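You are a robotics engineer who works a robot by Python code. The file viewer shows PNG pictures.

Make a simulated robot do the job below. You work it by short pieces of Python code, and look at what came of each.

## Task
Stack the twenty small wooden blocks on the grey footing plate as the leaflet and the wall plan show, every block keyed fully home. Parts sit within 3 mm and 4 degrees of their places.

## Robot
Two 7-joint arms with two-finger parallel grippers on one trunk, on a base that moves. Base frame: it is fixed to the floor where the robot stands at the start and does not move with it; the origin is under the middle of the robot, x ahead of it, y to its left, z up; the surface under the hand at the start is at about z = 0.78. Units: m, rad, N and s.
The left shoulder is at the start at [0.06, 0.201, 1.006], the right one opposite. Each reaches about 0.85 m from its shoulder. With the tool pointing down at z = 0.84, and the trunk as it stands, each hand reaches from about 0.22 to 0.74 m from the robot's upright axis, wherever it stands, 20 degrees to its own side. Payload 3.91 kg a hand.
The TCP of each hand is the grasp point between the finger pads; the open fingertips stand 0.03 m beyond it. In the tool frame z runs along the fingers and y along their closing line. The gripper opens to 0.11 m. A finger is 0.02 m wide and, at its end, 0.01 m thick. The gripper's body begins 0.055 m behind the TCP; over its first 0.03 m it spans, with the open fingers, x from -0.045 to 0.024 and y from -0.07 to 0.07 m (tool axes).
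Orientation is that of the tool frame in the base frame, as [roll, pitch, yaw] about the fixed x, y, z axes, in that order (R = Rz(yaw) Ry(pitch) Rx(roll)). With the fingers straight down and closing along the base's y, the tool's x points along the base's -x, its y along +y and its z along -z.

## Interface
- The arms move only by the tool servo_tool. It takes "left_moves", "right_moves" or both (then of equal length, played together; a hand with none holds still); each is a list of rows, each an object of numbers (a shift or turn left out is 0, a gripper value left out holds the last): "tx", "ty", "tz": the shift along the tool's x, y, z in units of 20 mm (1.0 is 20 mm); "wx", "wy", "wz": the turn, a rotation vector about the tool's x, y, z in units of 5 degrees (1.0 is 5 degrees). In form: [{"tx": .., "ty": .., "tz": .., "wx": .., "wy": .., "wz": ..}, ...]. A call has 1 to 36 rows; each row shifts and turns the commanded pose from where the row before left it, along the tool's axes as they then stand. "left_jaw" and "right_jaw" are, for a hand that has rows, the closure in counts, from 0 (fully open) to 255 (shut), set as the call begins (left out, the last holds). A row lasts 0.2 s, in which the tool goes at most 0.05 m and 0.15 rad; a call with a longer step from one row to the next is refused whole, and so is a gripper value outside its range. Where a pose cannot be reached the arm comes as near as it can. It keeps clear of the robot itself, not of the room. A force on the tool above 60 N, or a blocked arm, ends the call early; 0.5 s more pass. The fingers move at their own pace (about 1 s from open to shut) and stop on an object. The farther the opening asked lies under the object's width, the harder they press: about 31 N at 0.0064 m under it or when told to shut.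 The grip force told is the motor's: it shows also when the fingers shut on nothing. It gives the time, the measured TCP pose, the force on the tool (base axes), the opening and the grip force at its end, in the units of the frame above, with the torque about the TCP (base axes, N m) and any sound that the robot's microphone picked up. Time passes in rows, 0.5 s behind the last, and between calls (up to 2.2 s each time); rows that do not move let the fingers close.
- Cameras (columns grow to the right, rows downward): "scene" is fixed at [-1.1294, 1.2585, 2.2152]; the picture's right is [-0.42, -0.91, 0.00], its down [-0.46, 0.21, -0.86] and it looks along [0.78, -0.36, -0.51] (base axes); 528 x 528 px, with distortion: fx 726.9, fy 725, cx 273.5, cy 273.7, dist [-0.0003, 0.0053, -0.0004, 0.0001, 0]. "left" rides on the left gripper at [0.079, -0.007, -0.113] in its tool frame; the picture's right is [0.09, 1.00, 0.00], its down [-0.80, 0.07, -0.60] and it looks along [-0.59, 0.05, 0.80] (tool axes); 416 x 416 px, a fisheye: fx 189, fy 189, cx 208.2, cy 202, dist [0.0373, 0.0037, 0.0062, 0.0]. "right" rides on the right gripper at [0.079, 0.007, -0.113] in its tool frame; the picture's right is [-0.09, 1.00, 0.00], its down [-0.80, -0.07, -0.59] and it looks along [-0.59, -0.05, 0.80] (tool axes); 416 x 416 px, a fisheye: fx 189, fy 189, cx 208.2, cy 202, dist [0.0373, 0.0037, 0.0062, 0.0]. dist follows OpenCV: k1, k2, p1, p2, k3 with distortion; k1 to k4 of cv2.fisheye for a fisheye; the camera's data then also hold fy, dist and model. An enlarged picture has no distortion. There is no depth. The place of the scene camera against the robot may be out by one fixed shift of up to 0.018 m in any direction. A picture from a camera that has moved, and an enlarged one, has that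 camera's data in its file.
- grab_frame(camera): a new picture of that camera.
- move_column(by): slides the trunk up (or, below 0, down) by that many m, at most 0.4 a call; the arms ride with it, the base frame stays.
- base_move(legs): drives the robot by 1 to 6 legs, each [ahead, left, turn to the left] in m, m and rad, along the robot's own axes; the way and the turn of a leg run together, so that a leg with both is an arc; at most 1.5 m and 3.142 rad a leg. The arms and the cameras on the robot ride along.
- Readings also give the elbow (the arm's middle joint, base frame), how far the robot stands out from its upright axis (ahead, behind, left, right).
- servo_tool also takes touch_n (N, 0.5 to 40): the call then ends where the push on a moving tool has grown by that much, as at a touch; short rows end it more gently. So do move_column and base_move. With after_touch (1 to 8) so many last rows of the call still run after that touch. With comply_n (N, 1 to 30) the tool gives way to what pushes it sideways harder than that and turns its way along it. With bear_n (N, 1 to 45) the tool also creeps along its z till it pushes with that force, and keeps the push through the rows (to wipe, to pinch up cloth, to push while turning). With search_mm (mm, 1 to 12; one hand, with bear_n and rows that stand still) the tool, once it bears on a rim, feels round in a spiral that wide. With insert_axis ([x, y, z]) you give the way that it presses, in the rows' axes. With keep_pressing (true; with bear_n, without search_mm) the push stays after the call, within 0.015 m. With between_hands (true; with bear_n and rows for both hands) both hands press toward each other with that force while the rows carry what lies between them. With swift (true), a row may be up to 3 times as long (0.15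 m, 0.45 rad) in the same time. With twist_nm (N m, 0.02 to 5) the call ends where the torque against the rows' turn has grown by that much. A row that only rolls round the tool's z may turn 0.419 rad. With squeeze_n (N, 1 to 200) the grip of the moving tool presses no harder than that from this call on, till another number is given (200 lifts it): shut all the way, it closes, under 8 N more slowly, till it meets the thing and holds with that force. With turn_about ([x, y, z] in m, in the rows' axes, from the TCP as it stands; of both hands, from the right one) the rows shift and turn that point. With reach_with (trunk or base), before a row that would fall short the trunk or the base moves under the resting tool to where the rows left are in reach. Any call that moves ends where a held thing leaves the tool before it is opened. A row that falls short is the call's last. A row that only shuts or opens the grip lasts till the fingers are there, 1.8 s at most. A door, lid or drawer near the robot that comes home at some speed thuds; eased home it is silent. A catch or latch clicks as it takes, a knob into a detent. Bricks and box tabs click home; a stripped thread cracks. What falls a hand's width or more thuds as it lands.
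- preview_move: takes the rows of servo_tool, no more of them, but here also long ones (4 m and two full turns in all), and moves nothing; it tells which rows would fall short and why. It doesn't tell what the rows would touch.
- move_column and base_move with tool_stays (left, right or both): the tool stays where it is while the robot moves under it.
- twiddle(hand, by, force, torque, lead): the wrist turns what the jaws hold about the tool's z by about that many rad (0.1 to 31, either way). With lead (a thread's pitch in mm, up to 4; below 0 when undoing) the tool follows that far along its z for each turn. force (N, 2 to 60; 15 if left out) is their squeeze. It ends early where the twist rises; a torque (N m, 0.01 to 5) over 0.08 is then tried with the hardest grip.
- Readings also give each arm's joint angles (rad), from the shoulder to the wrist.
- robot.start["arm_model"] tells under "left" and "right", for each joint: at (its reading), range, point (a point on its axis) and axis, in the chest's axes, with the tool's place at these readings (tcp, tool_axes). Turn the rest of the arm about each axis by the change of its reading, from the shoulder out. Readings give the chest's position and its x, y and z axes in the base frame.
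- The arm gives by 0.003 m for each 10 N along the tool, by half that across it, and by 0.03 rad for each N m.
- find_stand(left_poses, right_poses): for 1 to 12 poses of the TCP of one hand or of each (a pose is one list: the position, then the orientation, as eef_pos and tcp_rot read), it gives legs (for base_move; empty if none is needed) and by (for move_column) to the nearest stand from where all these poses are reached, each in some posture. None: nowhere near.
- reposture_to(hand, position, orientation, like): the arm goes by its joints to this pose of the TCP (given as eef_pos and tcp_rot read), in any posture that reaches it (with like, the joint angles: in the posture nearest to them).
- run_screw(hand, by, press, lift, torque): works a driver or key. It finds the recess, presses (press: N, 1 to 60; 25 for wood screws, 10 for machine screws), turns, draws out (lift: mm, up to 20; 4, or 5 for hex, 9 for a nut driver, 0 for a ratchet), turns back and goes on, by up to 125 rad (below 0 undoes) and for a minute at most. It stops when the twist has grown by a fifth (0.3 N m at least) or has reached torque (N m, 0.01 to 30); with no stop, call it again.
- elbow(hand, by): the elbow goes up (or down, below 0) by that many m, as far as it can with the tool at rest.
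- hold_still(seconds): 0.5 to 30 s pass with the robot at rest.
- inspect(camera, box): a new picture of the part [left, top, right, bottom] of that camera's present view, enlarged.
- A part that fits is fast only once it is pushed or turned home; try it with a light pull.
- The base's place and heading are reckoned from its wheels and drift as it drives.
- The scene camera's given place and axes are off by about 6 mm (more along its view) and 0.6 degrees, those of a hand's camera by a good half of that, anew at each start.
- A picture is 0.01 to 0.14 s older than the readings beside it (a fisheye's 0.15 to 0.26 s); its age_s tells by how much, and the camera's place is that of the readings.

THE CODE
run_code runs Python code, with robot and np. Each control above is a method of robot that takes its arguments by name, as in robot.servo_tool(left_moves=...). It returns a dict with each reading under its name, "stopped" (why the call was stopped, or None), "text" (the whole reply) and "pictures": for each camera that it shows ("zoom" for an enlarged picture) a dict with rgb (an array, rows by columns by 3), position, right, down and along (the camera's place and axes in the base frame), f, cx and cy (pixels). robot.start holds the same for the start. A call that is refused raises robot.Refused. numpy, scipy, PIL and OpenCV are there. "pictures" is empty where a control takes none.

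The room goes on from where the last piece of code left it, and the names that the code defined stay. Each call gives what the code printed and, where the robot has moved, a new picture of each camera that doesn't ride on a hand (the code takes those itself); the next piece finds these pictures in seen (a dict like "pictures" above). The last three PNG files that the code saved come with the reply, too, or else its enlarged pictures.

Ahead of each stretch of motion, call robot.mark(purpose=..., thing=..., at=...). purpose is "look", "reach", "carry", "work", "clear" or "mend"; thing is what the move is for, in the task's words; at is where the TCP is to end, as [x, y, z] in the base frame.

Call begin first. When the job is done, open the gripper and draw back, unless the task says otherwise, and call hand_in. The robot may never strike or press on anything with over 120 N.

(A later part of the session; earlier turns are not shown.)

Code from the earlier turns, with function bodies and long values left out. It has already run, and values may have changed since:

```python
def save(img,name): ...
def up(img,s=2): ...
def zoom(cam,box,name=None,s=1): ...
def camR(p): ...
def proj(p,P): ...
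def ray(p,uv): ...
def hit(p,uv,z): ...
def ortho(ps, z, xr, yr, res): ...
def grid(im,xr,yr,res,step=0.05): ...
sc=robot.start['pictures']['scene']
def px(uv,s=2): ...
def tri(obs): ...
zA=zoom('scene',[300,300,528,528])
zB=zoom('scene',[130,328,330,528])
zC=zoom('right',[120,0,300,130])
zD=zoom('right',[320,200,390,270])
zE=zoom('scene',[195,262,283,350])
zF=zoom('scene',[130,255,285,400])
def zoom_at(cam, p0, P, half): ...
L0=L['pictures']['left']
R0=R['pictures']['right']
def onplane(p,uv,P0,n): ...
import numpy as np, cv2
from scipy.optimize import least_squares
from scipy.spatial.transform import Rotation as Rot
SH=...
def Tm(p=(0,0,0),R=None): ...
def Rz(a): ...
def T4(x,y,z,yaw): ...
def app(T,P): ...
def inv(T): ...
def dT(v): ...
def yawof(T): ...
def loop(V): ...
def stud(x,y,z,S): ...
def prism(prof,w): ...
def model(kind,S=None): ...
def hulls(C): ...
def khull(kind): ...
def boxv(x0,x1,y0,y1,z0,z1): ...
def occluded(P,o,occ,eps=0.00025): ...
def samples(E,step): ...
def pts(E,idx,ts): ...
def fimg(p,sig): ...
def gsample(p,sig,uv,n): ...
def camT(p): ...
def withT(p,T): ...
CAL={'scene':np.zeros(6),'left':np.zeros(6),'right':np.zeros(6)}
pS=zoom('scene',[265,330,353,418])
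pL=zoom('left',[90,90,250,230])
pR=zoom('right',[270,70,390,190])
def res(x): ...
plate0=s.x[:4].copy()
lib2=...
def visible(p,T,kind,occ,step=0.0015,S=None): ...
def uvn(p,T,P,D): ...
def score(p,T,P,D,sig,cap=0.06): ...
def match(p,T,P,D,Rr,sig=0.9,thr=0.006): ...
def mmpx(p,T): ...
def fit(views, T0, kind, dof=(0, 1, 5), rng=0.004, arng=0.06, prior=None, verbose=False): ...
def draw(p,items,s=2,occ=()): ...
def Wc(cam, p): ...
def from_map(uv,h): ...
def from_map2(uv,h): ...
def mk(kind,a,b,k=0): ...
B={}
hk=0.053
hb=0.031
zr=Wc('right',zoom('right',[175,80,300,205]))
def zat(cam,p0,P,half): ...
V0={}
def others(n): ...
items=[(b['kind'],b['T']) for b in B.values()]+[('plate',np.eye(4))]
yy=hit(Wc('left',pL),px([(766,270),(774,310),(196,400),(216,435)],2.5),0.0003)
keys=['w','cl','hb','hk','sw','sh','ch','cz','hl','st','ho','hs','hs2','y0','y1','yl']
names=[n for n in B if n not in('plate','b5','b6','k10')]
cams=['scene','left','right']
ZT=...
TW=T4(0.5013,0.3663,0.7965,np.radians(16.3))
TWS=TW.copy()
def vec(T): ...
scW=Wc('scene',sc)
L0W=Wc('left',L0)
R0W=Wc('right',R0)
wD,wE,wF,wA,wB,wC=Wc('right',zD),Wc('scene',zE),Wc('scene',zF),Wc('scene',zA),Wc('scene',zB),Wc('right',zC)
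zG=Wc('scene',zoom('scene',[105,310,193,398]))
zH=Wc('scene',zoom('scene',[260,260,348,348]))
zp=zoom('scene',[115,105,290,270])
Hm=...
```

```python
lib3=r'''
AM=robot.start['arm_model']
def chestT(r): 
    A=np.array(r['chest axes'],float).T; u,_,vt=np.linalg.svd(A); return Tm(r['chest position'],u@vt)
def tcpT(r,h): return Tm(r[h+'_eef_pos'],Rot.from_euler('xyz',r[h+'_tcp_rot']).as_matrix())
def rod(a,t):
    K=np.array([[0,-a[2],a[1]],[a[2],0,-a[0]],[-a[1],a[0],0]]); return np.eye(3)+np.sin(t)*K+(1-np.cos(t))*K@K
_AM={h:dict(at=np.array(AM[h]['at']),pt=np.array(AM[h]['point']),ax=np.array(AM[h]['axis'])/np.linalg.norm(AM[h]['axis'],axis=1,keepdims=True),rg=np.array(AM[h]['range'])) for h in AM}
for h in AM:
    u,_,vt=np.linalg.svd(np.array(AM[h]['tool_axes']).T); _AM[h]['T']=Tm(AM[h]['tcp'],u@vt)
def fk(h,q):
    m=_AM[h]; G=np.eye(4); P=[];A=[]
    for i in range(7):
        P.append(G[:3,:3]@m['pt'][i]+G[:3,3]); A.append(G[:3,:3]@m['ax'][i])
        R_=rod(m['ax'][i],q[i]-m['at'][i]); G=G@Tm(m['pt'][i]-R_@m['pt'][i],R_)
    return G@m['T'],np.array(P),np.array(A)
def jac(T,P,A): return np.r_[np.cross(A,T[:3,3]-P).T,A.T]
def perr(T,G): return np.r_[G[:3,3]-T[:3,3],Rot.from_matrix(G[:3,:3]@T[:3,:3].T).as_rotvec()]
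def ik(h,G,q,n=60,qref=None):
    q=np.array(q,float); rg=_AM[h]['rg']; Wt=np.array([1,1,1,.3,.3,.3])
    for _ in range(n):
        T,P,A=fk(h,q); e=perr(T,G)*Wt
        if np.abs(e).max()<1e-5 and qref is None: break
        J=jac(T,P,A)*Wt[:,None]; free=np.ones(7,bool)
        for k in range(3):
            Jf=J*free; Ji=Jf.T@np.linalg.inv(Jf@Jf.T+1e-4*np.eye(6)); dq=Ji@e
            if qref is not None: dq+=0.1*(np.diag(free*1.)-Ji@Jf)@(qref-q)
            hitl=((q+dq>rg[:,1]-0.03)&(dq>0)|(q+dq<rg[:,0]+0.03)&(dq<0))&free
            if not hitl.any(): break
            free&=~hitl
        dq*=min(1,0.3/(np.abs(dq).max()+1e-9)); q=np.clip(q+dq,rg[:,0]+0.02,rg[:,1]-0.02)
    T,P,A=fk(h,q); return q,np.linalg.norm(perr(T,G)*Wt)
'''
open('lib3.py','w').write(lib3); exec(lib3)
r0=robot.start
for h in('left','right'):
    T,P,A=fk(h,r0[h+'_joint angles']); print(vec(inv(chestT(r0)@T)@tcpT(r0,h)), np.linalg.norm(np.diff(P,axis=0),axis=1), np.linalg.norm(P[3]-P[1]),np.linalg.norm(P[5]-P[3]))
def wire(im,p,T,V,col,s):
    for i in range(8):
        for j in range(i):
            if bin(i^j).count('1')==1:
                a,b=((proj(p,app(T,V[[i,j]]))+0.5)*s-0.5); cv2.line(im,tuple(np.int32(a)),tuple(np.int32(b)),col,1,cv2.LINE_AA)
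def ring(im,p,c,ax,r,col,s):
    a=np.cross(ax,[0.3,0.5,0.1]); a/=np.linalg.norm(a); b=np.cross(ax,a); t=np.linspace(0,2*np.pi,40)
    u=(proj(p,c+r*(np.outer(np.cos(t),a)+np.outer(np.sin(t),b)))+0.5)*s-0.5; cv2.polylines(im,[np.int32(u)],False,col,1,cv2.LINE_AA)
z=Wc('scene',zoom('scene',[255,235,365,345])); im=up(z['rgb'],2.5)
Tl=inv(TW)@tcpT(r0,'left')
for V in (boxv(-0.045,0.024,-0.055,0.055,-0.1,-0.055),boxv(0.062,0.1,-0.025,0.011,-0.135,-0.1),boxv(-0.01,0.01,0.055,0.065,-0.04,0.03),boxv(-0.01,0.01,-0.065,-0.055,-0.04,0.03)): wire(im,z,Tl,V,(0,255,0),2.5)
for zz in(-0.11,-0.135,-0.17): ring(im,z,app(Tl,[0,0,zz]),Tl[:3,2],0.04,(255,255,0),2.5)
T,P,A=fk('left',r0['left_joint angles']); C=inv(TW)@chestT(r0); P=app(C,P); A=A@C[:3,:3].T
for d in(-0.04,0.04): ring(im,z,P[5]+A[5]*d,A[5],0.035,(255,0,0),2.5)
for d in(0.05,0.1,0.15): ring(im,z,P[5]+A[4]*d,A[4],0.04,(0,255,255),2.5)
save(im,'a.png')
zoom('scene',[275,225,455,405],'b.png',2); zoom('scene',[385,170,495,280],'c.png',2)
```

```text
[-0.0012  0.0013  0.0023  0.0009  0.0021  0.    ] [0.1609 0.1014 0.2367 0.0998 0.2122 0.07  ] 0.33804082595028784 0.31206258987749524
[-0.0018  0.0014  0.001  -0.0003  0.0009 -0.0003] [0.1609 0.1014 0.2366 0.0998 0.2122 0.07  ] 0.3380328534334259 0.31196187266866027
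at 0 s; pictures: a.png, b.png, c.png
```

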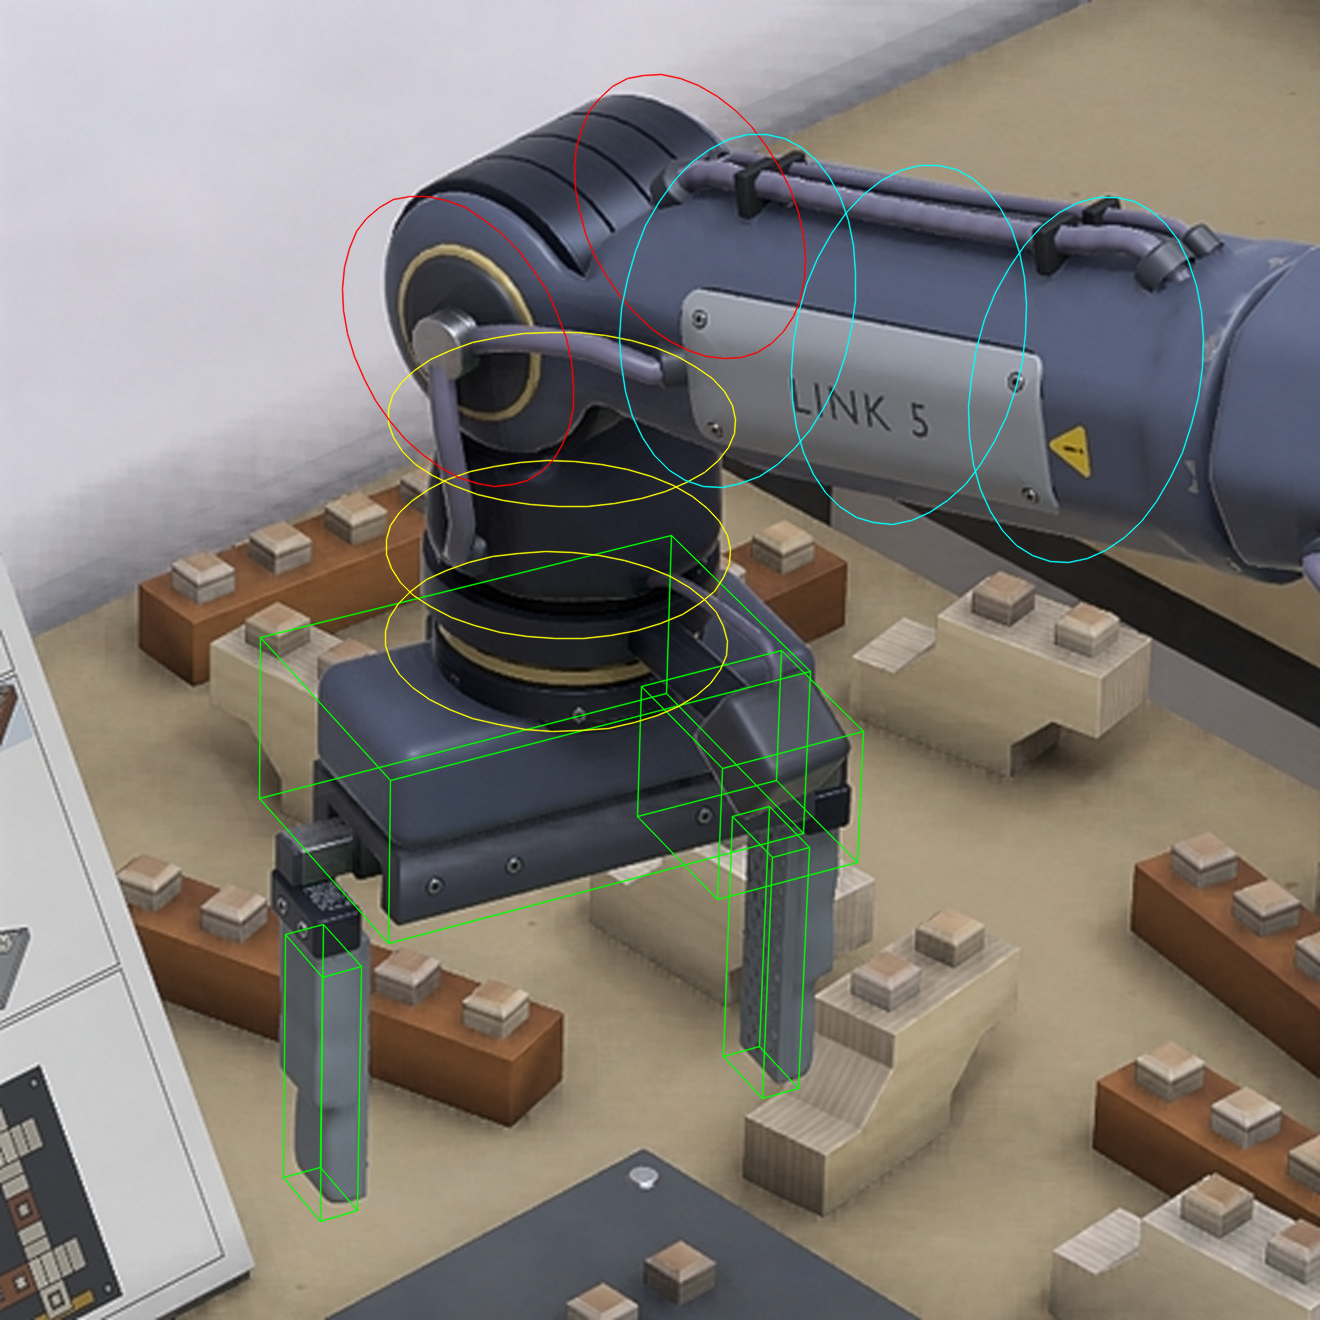

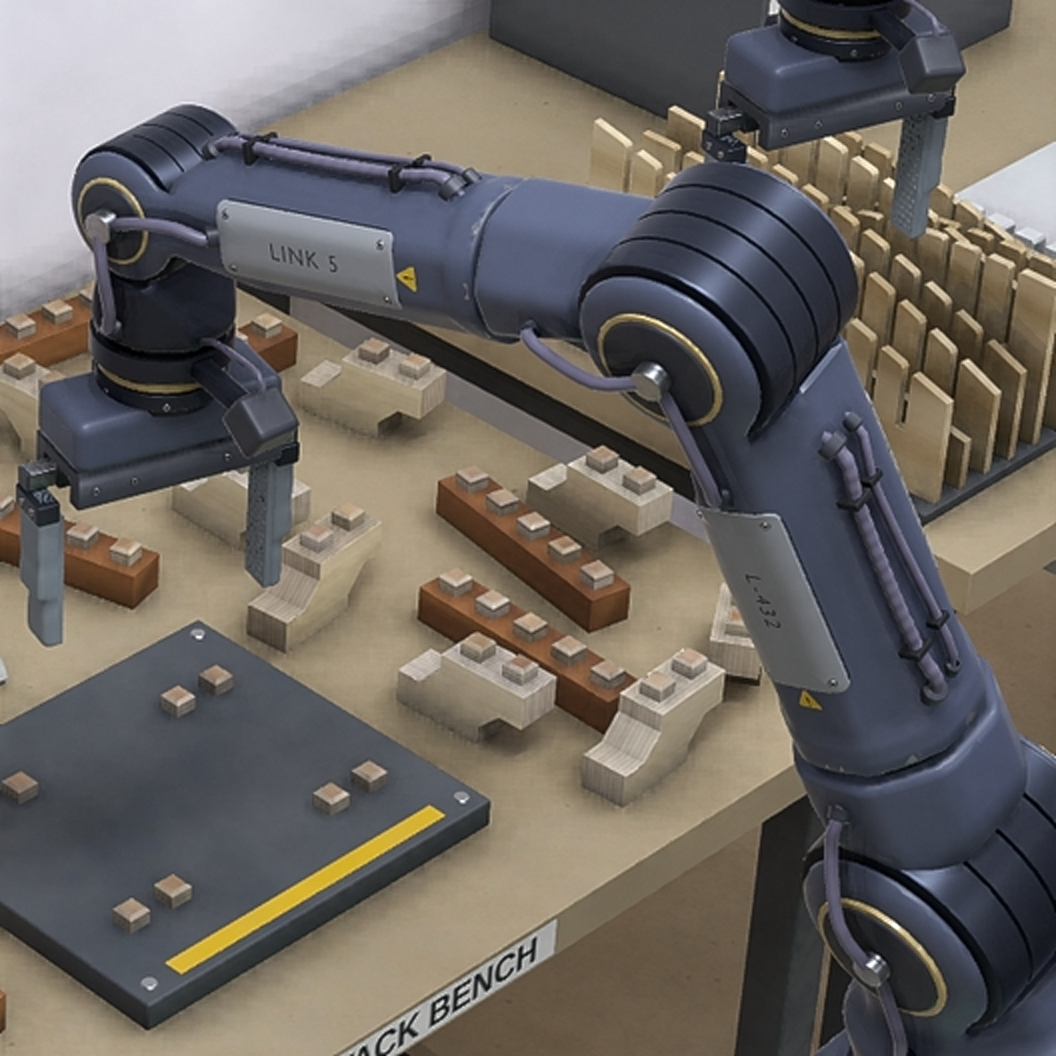

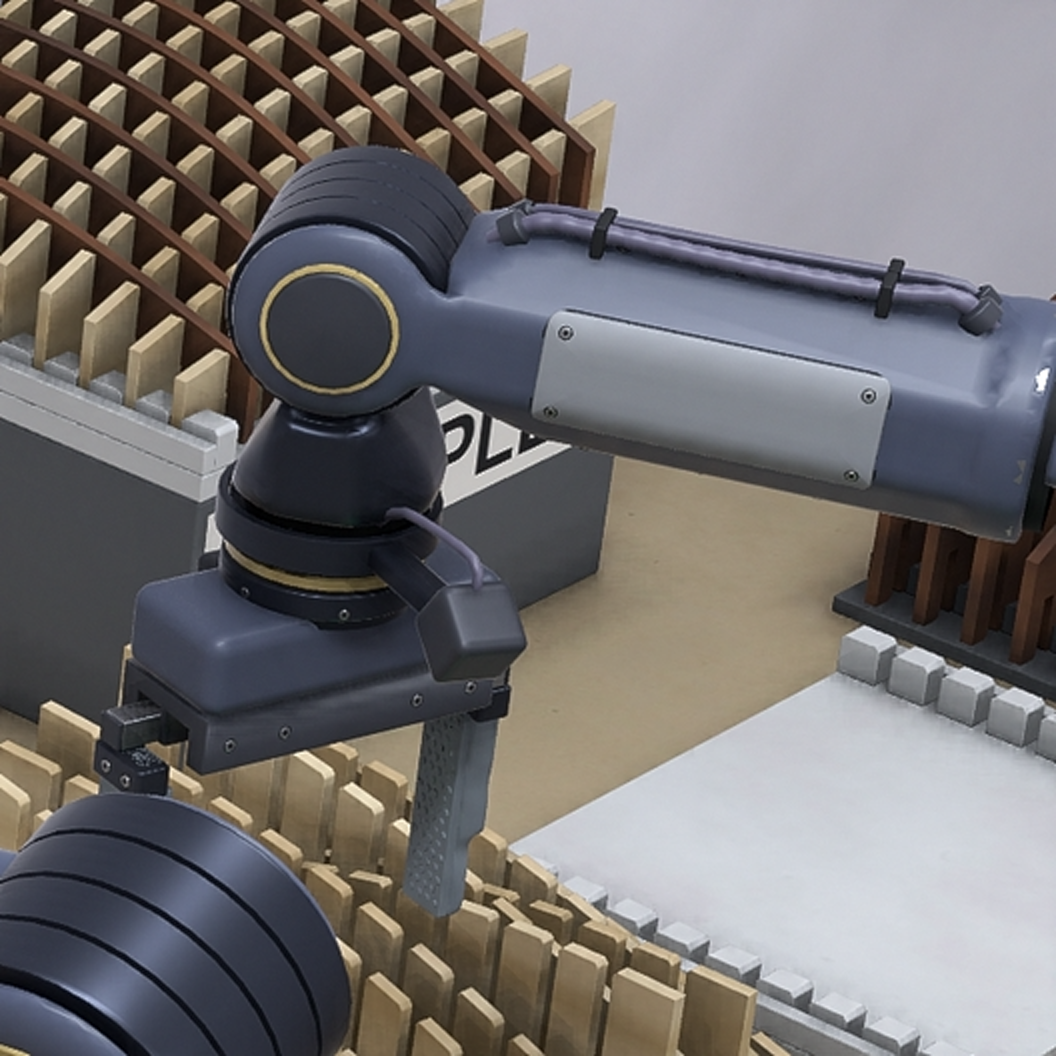

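```python
for z in (0.74,0.76): print('chest bottom',z,app(TW,hit(wC,px([(10,132),(120,165),(240,172),(400,150),(560,83),(680,5)]),z-0.7965)))
print('base sides',app(TW,hit(wC,px([(128,170),(175,385),(215,470),(258,497),(470,487),(530,425),(557,330),(570,85)]),0.245-0.7965)))
for yy in (0.21,0.22,0.23): print('chest side',yy,onplane(withT(wA,TW@camT(wA)),px([(505,515),(497,595),(770,785),(752,878)]),[0,yy,0],np.array([0,1.,0])))
zl=Wc('left',zoom('left',[320,20,416,140])); zr2=Wc('right',zoom('right',[60,90,210,240])); zs2=Wc('scene',zoom('scene',[370,220,500,350]))
save(up(zl['rgb']),'a.png'); save(up(zr2['rgb'],2.5),'b.png'); save(up(zs2['rgb']),'c.png')
```

```text
chest bottom 0.74 [[ 0.1486 -0.1621  0.74  ]
 [ 0.1631 -0.1084  0.74  ]
 [ 0.1705 -0.0445  0.74  ]
 [ 0.171   0.0425  0.74  ]
 [ 0.1584  0.126   0.74  ]
 [ 0.1423  0.1827  0.74  ]]
chest bottom 0.76 [[ 0.1575 -0.1543  0.76  ]
 [ 0.1714 -0.1028  0.76  ]
 [ 0.1785 -0.0416  0.76  ]
 [ 0.179   0.0419  0.76  ]
 [ 0.1669  0.122   0.76  ]
 [ 0.1514  0.1763  0.76  ]]
base sides [[-0.0392 -0.2385  0.245 ]
 [ 0.1176 -0.2419  0.245 ]
 [ 0.1972 -0.2147  0.245 ]
 [ 0.2284 -0.1634  0.245 ]
 [ 0.2429  0.1301  0.245 ]
 [ 0.1903  0.2091  0.245 ]
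 [ 0.1126  0.2373  0.245 ]
 [-0.0504  0.2363  0.245 ]]
chest side 0.21 [[ 0.1506  0.21    0.8077]
 [ 0.1483  0.21    0.743 ]
 [-0.1085  0.21    0.8138]
 [-0.1084  0.21    0.7395]]
chest side 0.22 [[ 0.1385  0.22    0.8211]
 [ 0.1362  0.22    0.757 ]
 [-0.1182  0.22    0.8272]
 [-0.1181  0.22    0.7536]]
chest side 0.23 [[ 0.1263  0.23    0.8345]
 [ 0.1241  0.23    0.771 ]
 [-0.1278  0.23    0.8405]
 [-0.1278  0.23    0.7677]]
at 0 s; pictures: a.png, b.png, c.png
```

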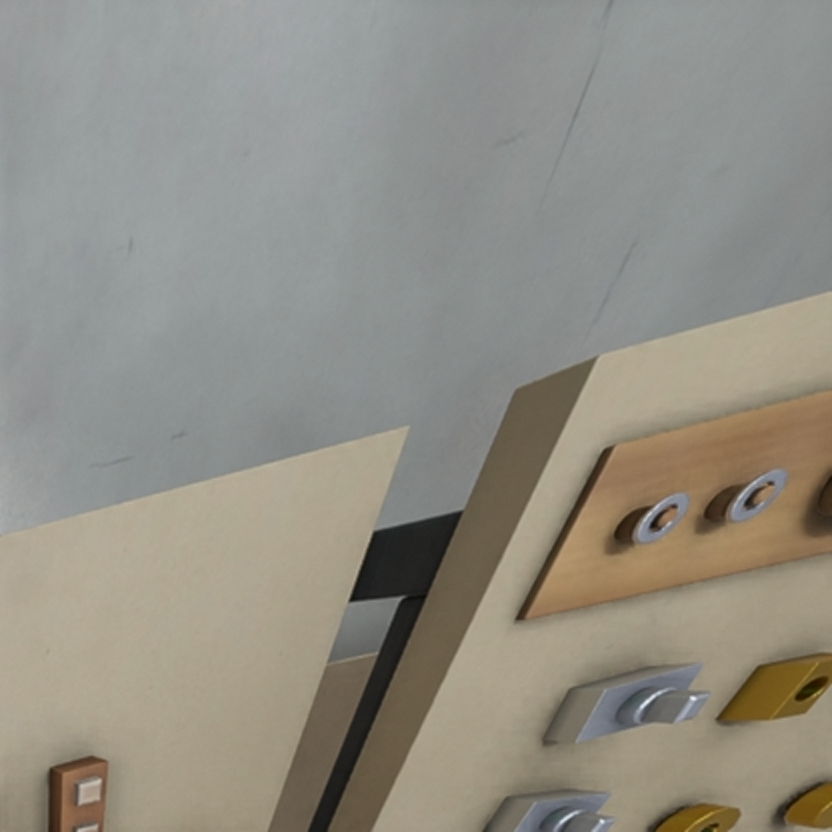

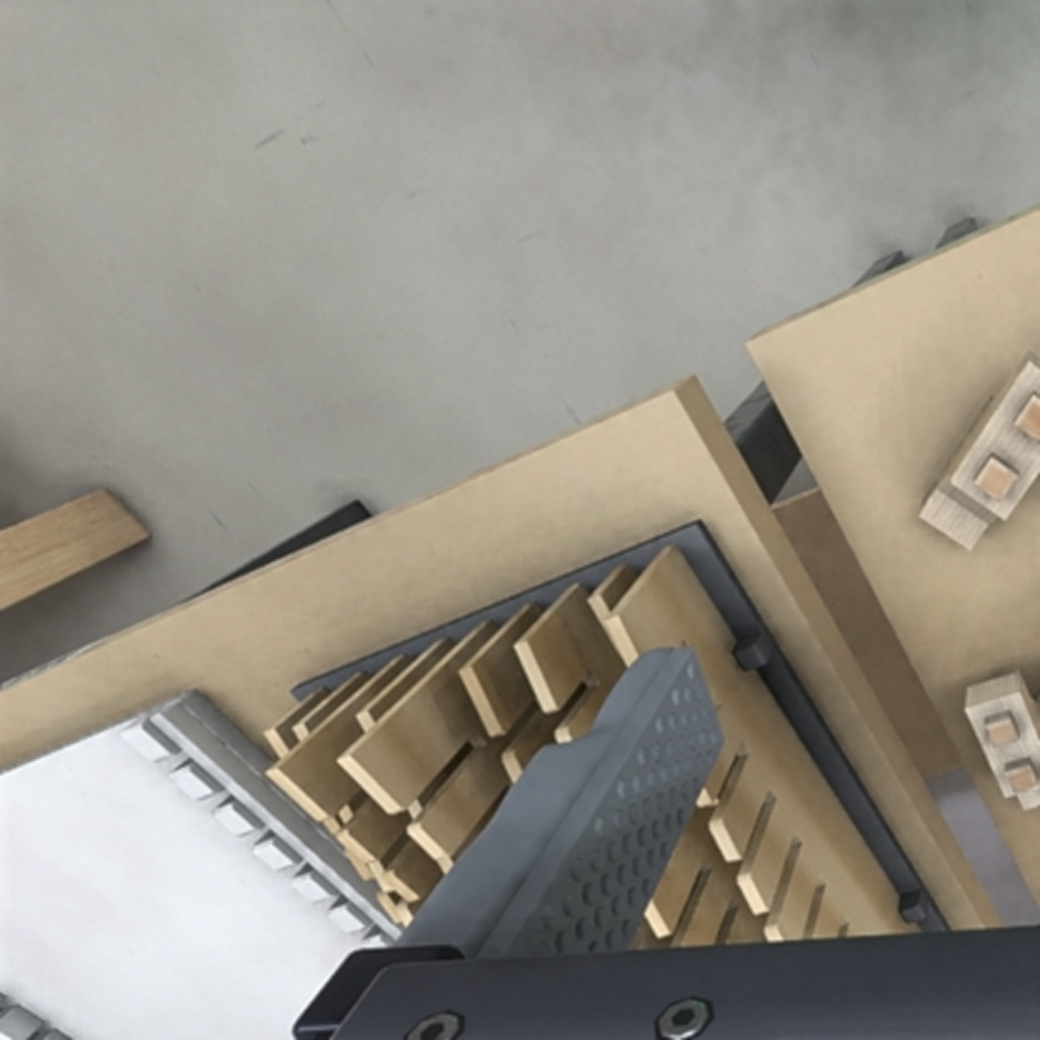

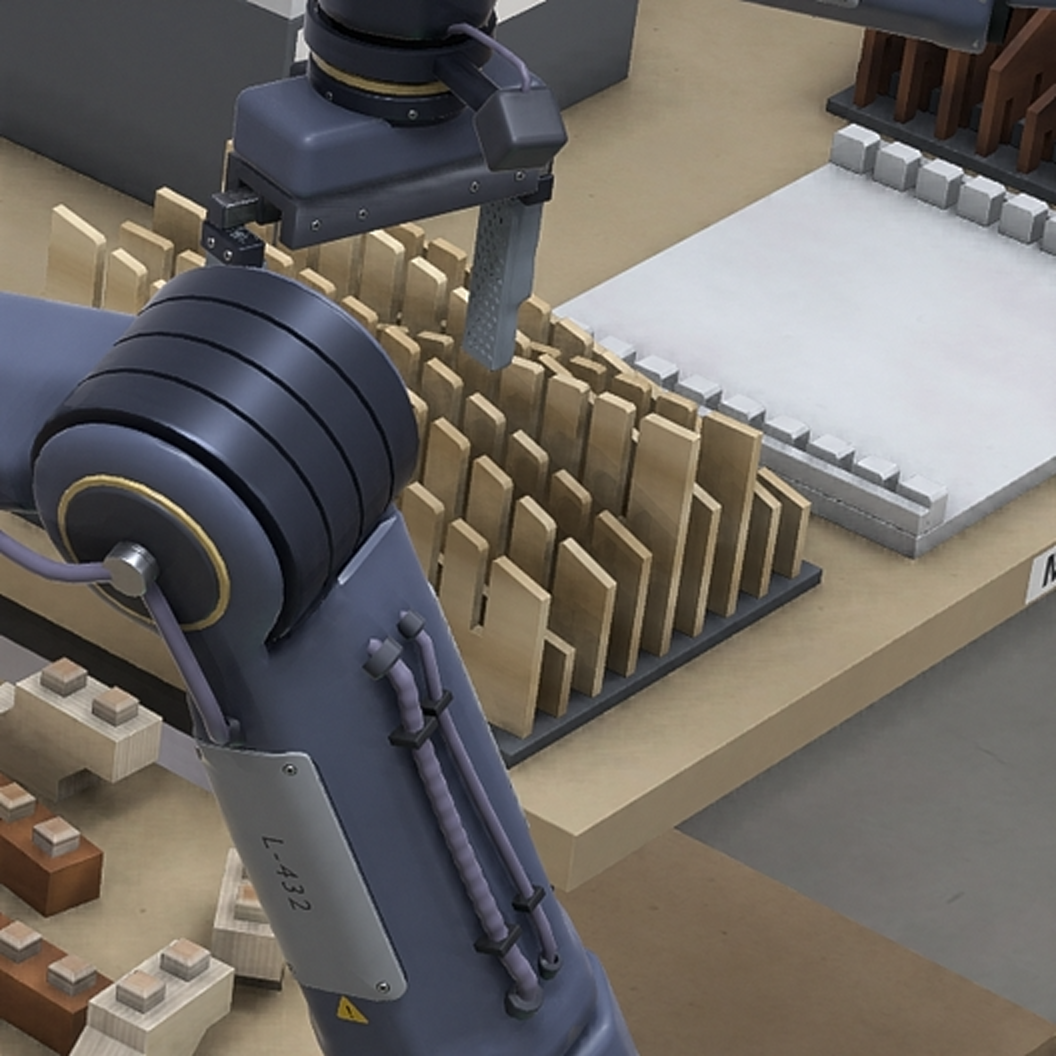

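```python
print('right bench corner',tri([(zr2,px((673,390),2.5)),(zs2,px((578,836)))]),'fin',tri([(zr2,px((608,618),2.5)),(zs2,px((549,600)))]))
print('left bench corner',tri([(zl,px((598,356))),(wB,px((540,652)))]))
lib4=r'''
def sbox(P,T,lo,hi):
    p=app(inv(T),P); q=np.maximum(np.asarray(lo)-p,p-np.asarray(hi)); return np.linalg.norm(np.maximum(q,0),axis=1)+np.minimum(q.max(1),0)
I4=np.eye(4)
_a=np.arctan2(0.246+0.018,0.308-0.160)
ENV={'table':(I4,(-0.19,-0.435,-0.05),(0.46,0.435,-0.0178)),'plate':(I4,(-0.12,-0.135,-0.02),(0.12,0.135,0)),
 'wall':(I4,(0.458,-3,-1),(1,3,3)),'board':(I4,(0.444,-0.29,0.28),(0.5,0.325,0.66)),
 'leaflet':(Tm((0.160,0,-0.018),Rot.from_euler('y',-_a).as_matrix()),(0,-0.021,-0.004),(0.303,0.401,0)),'foot':(I4,(0.16,-0.02,-0.02),(0.351,0.401,-0.015)),
 'rbench':(I4,(-0.19,-1.5,-0.05),(0.46,-0.465,0.02)),'fins':(I4,(-0.14,-0.8,0),(0.2,-0.505,0.15)),'sample':(I4,(0.2,-1.2,0),(0.46,-0.6,0.3)),
 'lbench':(I4,(-0.19,0.47,-0.05),(0.46,1.5,0.09))}
def surf(x0,x1,y0,y1,z0,z1,s=0.008):
    g=[np.linspace(a,b,max(2,int(np.ceil((b-a)/s))+1)) for a,b in((x0,x1),(y0,y1),(z0,z1))]
    X=np.stack(np.meshgrid(*g,indexing='ij'),-1); m=np.ones(X.shape[:3],bool); m[1:-1,1:-1,1:-1]=False; return X[m]
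def handboxes(h,op):
    o=op/2; cy=-0.007 if h=='left' else 0.007; Bx={}
    for s,n in((1,'+'),(-1,'-')):
        f=lambda a,b:(min(s*a,s*b),max(s*a,s*b))
        Bx['tip'+n]=(-0.01,0.01)+f(o,o+0.01)+(0.0,0.03); Bx['fin'+n]=(-0.01,0.01)+f(o,o+0.016)+(-0.07,0.0)
    Bx['body']=(-0.045,0.024,-0.055,0.055,-0.10,-0.055); Bx['cam']=(0.06,0.108,cy-0.017,cy+0.017,-0.145,-0.1)
    return Bx
_HP={}
def handpts(h,op):
    k=(h,round(op,3))
    if k not in _HP: _HP[k]={n:surf(*b,s=0.005 if n[:3]=='tip' else 0.01) for n,b in handboxes(h,op).items()}
    return _HP[k]
def armsph(h,q,C):
    T,P,A=fk(h,q); T=C@T; P=app(C,P); A=A@C[:3,:3].T; o={}
    t=np.linspace(0,1,16)[:,None]
    o['flange']=(app(T,[(0,0,z) for z in(-0.12,-0.14,-0.16,-0.18)]),0.037); o['wrist']=(P[5]+A[5]*np.array([[-0.015],[0],[0.015]]),0.036)
    o['fore']=(P[5]+(P[3]-P[5])*t,0.036+0.012*t[:,0]); o['elbow']=(P[3][None],0.065); o['upper']=(P[1]+(P[3]-P[1])*t,0.055)
    return o
def chestd(P,C):
    p=app(inv(C),P); fr=0.178-0.042*(p[:,1]/0.2)**2
    q=np.stack([np.maximum(p[:,0]-fr,-0.12-p[:,0]),np.abs(p[:,1])-0.22,np.maximum(p[:,2]+0.175,-0.256-p[:,2])],1); d=np.linalg.norm(np.maximum(q,0),axis=1)+np.minimum(q.max(1),0)
    for s in(1,-1):
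        for c,r in(((0.0586,s*0.146,-0.15),0.075),((0.0586,s*0.173,-0.075),0.065),((0.0584,s*0.2,0),0.07)): d=np.minimum(d,np.linalg.norm(p-c,axis=1)-r)
    return d
def partboxes(kind):
    if kind=='beam': return [((-0.0746,-0.0147,0),(0.0746,0.0147,0.034))]
    if kind=='brk': return [((-0.0446,-0.0147,0),(0.0146,0.0147,0.0215)),((-0.029,-0.0147,0.012),(0.029,0.0147,0.036)),((-0.0146,-0.0147,0.026),(0.0446,0.0147,0.058))]
    return [((x-0.007,y-0.022,0),(x+0.007,y+0.022,0.0104)) for x in(-0.06,0.06) for y in(-0.075,0.075)]
_PP={k:np.vstack([surf(a[0],b[0],a[1],b[1],a[2],b[2]) for a,b in partboxes(k)]) for k in('beam','brk')}
def clearance(h,T,q,C,op,held=None,skip=(),other=None):
    out={}; parts={n:(app(T,P),0.) for n,P in handpts(h,op).items()}
    if q is not None: parts.update(armsph(h,q,C))
    if held is not None: parts['held']=(app(T@held[1],_PP[B[held[0]]['kind']]),0.)
    nm=list(parts); P=np.vstack([parts[n][0] for n in nm]); Rr=np.concatenate([np.broadcast_to(parts[n][1],len(parts[n][0])) for n in nm]); lab=np.concatenate([[i]*len(parts[n][0]) for i,n in enumerate(nm)])
    def put(k,d):
        d=d-Rr; i=d.argmin()
        if d[i]<0.06: out[(nm[lab[i]],k)]=float(d[i])
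    for k,e in ENV.items():
        if k not in skip: put(k,sbox(P,*e))
    for k,b in B.items():
        if k in skip or (held is not None and k==held[0]) or np.linalg.norm(b['T'][:3,3]-T[:3,3])>0.35: continue
        put(k if k!='plate' else 'keys',np.min([sbox(P,b['T'],lo,hi) for lo,hi in partboxes(b['kind'])],0))
    d=chestd(P,C); d[np.isin(lab,[i for i,n in enumerate(nm) if n in('upper','elbow')])]=9; put('chest',d)
    if other is not None: put('other arm',(np.linalg.norm(P[:,None]-other[0][None],axis=2)-other[1]).min(1))
    return out
def down(x,y,z,yaw,tilt=0):
    # tool x (camera side) points along yaw; tilt>0 leans the fingertips away from the camera side
    return Tm((x,y,z),Rz(yaw)@np.diag([1.,-1,-1])@Rot.from_euler('y',-tilt).as_matrix())
def basepts():
    o=[]
    for cx,cy,a0 in((0.14,0.13,0),(-0.175,0.13,90),(-0.175,-0.13,180),(0.14,-0.13,270)):
        for a in np.radians(a0+np.linspace(0,90,8)): o.append((cx+0.115*np.cos(a),cy+0.115*np.sin(a),0))
    o=np.array(o); return np.vstack([a+(b-a)*np.linspace(0,1,6)[:,None] for a,b in zip(o,np.roll(o,-1,0))])
def baseclear(x,y,yaw):
    P=app(T4(x,y,0,yaw),basepts())
    return {k:round(float(sbox(P,I4,lo,hi).min()),3) for k,(lo,hi) in dict(shelf=((-0.01,-0.42,-1),(0.4,0.42,1)),legR=((-0.152,-0.52,-1),(0.4,-0.375,1)),legL=((-0.152,0.375,-1),(0.4,0.52,1))).items()}
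'''
open('lib4.py','w').write(lib4); exec(lib4)
def show(d,n=5): return ', '.join('%s/%s %.0f'%(a,b,v*1000) for (a,b),v in sorted(d.items(),key=lambda t:t[1])[:n])
def elbow_up(h,G,q0):
    best=None
    for q1 in np.linspace(-1.2,1.2,7):
      for q3 in (-0.6,0,0.6):
        q=np.array(q0); q[0]=q1; q[2]=q3; q[6]=0; q,e=ik(h,G,q)
        if e<1e-3:
            z=fk(h,q)[1][3,2]
            if best is None or z>best[0]: best=(z,q)
    return None if best is None else best[1]
for st in [(-0.33,0.12,-45),(-0.32,0.10,-40),(-0.33,0.13,-55),(-0.31,0.08,-30)]:
    C=T4(st[0],st[1],1.146-0.7965,np.radians(st[2])); print(st,baseclear(st[0],st[1],np.radians(st[2])))
    for G in [down(0.392,0.006,0.04,np.pi/2),down(0.392,0.35,0.04,np.pi/2),down(0.06,0.06,0.055,np.pi/2),down(0.06,-0.06,0.055,np.pi/2),down(-0.06,-0.06,0.055,-np.pi/2)]:
        q=elbow_up('left',inv(C)@G,r0['left_joint angles'])
        print('  ',G[:3,3],None if q is None else (q.round(2),show(clearance('left',G,q,C,0.05,skip=('k10','table','plate','foot')))))
```

```text
right bench corner (array([-0.1902, -0.4506,  0.0414]), np.float64(0.0004710400066676096)) fin (array([-0.138 , -0.4859,  0.1176]), np.float64(2.7582644215644403e-05))
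left bench corner (array([-0.1901,  0.4514,  0.0401]), np.float64(0.00030539690496884394))
(-0.33, 0.12, -45) {'shelf': 0.015, 'legR': 0.234, 'legL': 0.061}
   [0.392 0.006 0.04 ] (array([ 0.31,  1.21, -0.32,  0.87, -0.02,  0.94, -1.18]), 'body/wall 11, fore/leaflet 12, wrist/board 22')
   [0.392 0.35  0.04 ] (array([ 0.92,  0.97, -0.23,  1.04,  0.01,  0.84, -1.81]), 'body/wall 11, fore/leaflet 17, wrist/board 25, cam/lbench 51')
   [0.06  0.06  0.055] (array([-0.17,  0.86, -0.46,  2.26, -0.12,  0.02, -0.79]), '')
   [ 0.06  -0.06   0.055] (array([-0.38,  0.99, -0.4 ,  1.97, -0.04,  0.27, -0.6 ]), '')
   [-0.06  -0.06   0.055] (array([-0.69,  1.06, -0.35,  2.16, -0.03,  0.12,  2.87]), '')
(-0.32, 0.1, -40) {'shelf': 0.004, 'legR': 0.205, 'legL': 0.074}
   [0.392 0.006 0.04 ] (array([ 0.22,  1.23, -0.36,  0.89,  0.01,  0.93, -1.2 ]), 'body/wall 11, fore/leaflet 12, wrist/board 22')
   [0.392 0.35  0.04 ] (array([ 0.83,  0.99, -0.26,  1.04,  0.02,  0.84, -1.82]), 'body/wall 11, fore/leaflet 17, wrist/board 24, cam/lbench 51')
   [0.06  0.06  0.055] (array([-0.24,  0.89, -0.45,  2.27, -0.12,  0.01, -0.8 ]), '')
   [ 0.06  -0.06   0.055] (array([-0.45,  1.01, -0.38,  1.98, -0.07,  0.26, -0.58]), '')
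   [-0.06  -0.06   0.055] (array([-0.76,  1.08, -0.33,  2.17, -0.04,  0.11,  2.87]), 'body/chest 55')
(-0.33, 0.13, -55) {'shelf': 0.018, 'legR': 0.261, 'legL': 0.043}
   [0.392 0.006 0.04 ] (array([ 0.49,  1.09, -0.33,  1.02,  0.  ,  0.85, -1.22]), 'body/wall 11, fore/leaflet 17, wrist/board 22')
   [0.392 0.35  0.04 ] (array([ 1.18,  0.91, -0.13,  1.09, -0.01,  0.81, -1.85]), 'body/wall 11, fore/leaflet 19, wrist/board 24, cam/lbench 51')
   [0.06  0.06  0.055] (array([ 0.02,  0.79, -0.47,  2.35, -0.  , -0.06, -0.95]), '')
   [ 0.06  -0.06   0.055] (array([-0.24,  0.92, -0.44,  2.07, -0.02,  0.2 , -0.63]), '')
   [-0.06  -0.06   0.055] (array([-0.57,  1.01, -0.39,  2.25, -0.01,  0.04,  2.88]), '')
(-0.31, 0.08, -30) {'shelf': -0.001, 'legR': 0.176, 'legL': 0.093}
   [0.392 0.006 0.04 ] (array([ 0.07,  1.34, -0.37,  0.77,  0.01,  0.99, -1.2 ]), 'fore/leaflet 9, body/wall 11, wrist/board 22')
   [0.392 0.35  0.04 ] (array([ 0.63,  1.07, -0.3 ,  0.97,  0.01,  0.88, -1.8 ]), 'body/wall 11, fore/leaflet 14, wrist/board 25, cam/lbench 51')
   [0.06  0.06  0.055] (array([-0.39,  0.95, -0.43,  2.23,  0.05,  0.06, -0.97]), '')
   [ 0.06  -0.06   0.055] (array([-0.57,  1.07, -0.34,  1.93, -0.09,  0.3 , -0.57]), '')
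   [-0.06  -0.06   0.055] (array([-0.87,  1.12, -0.29,  2.13,  0.01,  0.14,  2.8 ]), 'body/chest 39')
at 0 s; pictures: none, as the robot has not moved
```

```python
ENV['rbench']=(I4,(-0.19,-1.5,-0.0),(0.46,-0.45,0.042)); ENV['fins']=(I4,(-0.15,-0.8,0),(0.25,-0.475,0.19)); ENV['lbench']=(I4,(-0.19,0.45,0.0),(0.46,1.5,0.095))
ST=r0
MNT={h:inv(tcpT(r0,h))@camT(p) for h,p in(('left',L0),('right',R0))}
def note(r,h=None):
    global ST
    ST=r
    ex=[l for l in r['text'].split('\n') if not any(l.startswith(k) for k in('t:','left_','right_','trunk travel','robot x','stands out','chest '))]
    s='t=%.1f stop=%s %s'%(r['t'],r['stopped'],ex)
    if h:
        T=inv(TW)@tcpT(r,h); s+=' W=%s yaw=%.1f F=%s M=%s w=%.4f g=%.0f'%(T[:3,3],np.degrees(yawof(T)),(TW[:3,:3].T@np.array(r[h+'_wrist_force'])).round(1),(TW[:3,:3].T@np.array(r[h+'_moment'])).round(2),r[h+'_grip_width'],r[h+'_gripper_force'])
    print(s); return r
def baseW():
    x,y,a=ST['robot x, y, heading']; T=inv(TW)@T4(x,y,0,a); return np.array([T[0,3],T[1,3],yawof(T)])
def leg_to(x,y,deg):
    b=baseW(); th=np.radians(deg)-b[2]; d=Rz(-b[2])[:2,:2]@(np.array([x,y])-b[:2])
    V=np.eye(2) if abs(th)<1e-4 else np.array([[np.sin(th),-(1-np.cos(th))],[1-np.cos(th),np.sin(th)]])/th
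    return [float(v) for v in np.r_[np.linalg.solve(V,d),th]]
def tcp_after(h,x,y,deg):
    b=baseW(); return [float(v) for v in (TW@T4(x,y,0,np.radians(deg))@inv(T4(b[0],b[1],0,b[2]))@inv(TW)@tcpT(ST,h))[:3,3]]
at=tcp_after('left',-0.41,0.11,-55); at[2]+=0.135
robot.mark(purpose='reach',thing='wooden brackets behind the leaflet',at=at)
note(robot.move_column(by=0.135),'left')
lg=leg_to(-0.41,0.11,-55); print(lg)
r=note(robot.base_move(legs=[lg]),'left'); print(r['text']); print(baseW())
```

```text
t=2.2 stop=None [] W=[-0.0789  0.1034  0.379 ] yaw=163.7 F=[-0.4 -0.2 -0.3] M=[-0.01  0.    0.03] w=0.1098 g=0
[-0.048168245932832046, 0.3732212365005058, -0.6734424205218055]
t=5.0 stop=None [] W=[0.1818 0.0499 0.3803] yaw=125.3 F=[-0.1  0.5  0.1] M=[-0.02 -0.03  0.01] w=0.1098 g=0
t: 5.0
left_eef_pos: [0.6618, 0.4652, 1.1768]
left_tcp_rot: [-3.14, -0.003, 2.472]
left_wrist_force: [-0.2, 0.5, 0.1]
left_moment: [-0.01, -0.03, 0.01]
left_grip_width: 0.1098
left_gripper_force: 0.1
left_joint angles: [0.297, 0.157, -0.122, 1.489, -0.305, 1.363, -0.372]
left_elbow: [0.3687, 0.5554, 1.4508]
right_eef_pos: [0.4424, 0.1089, 1.2522]
right_tcp_rot: [-3.14, -0.001, 2.472]
right_wrist_force: [0.9, 0.1, -0.9]
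right_moment: [-0.01, -0.02, 0.01]
right_grip_width: 0.1101
right_gripper_force: 0.1
right_joint angles: [-0.649, 0.609, 0.084, 1.143, -0.309, 1.628, 0.744]
right_elbow: [0.128, 0.0857, 1.4387]
trunk travel left (down, up): [-0.583, 0.007]
robot x, y, heading: [0.0747, 0.3619, -0.671]
stands out: [0.498, 0.287, 0.512, 0.297]
chest position: [0.0802, 0.3641, 1.1386]
chest axes: [[0.7836, -0.6212, -0.0017], [0.6212, 0.7836, -0.0013], [0.0021, 0.0, 1.0]]
[-0.4107  0.1155 -0.9555]
at 5 s; pictures: scene
```

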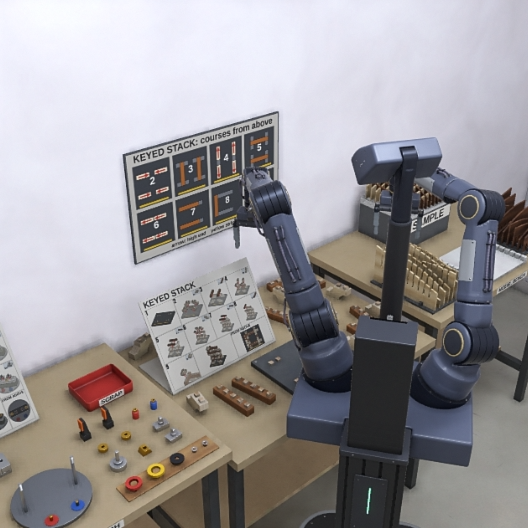

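```python
def grab(h):
    r=robot.grab_frame(camera=h); return r['pictures'][h]
L1=grab('left'); R1=grab('right'); save(up(L1['rgb'],2.5),'a.png'); save(up(R1['rgb'],2.5),'b.png')
R1W=Wc('right',R1); L1W=Wc('left',L1)
zq=zat('right',R1W,[0.31,-0.27,0],0.17); save(up(zq['rgb'],2.5),'c.png')
```

```text
at 5 s; pictures: a.png, b.png, c.png
```

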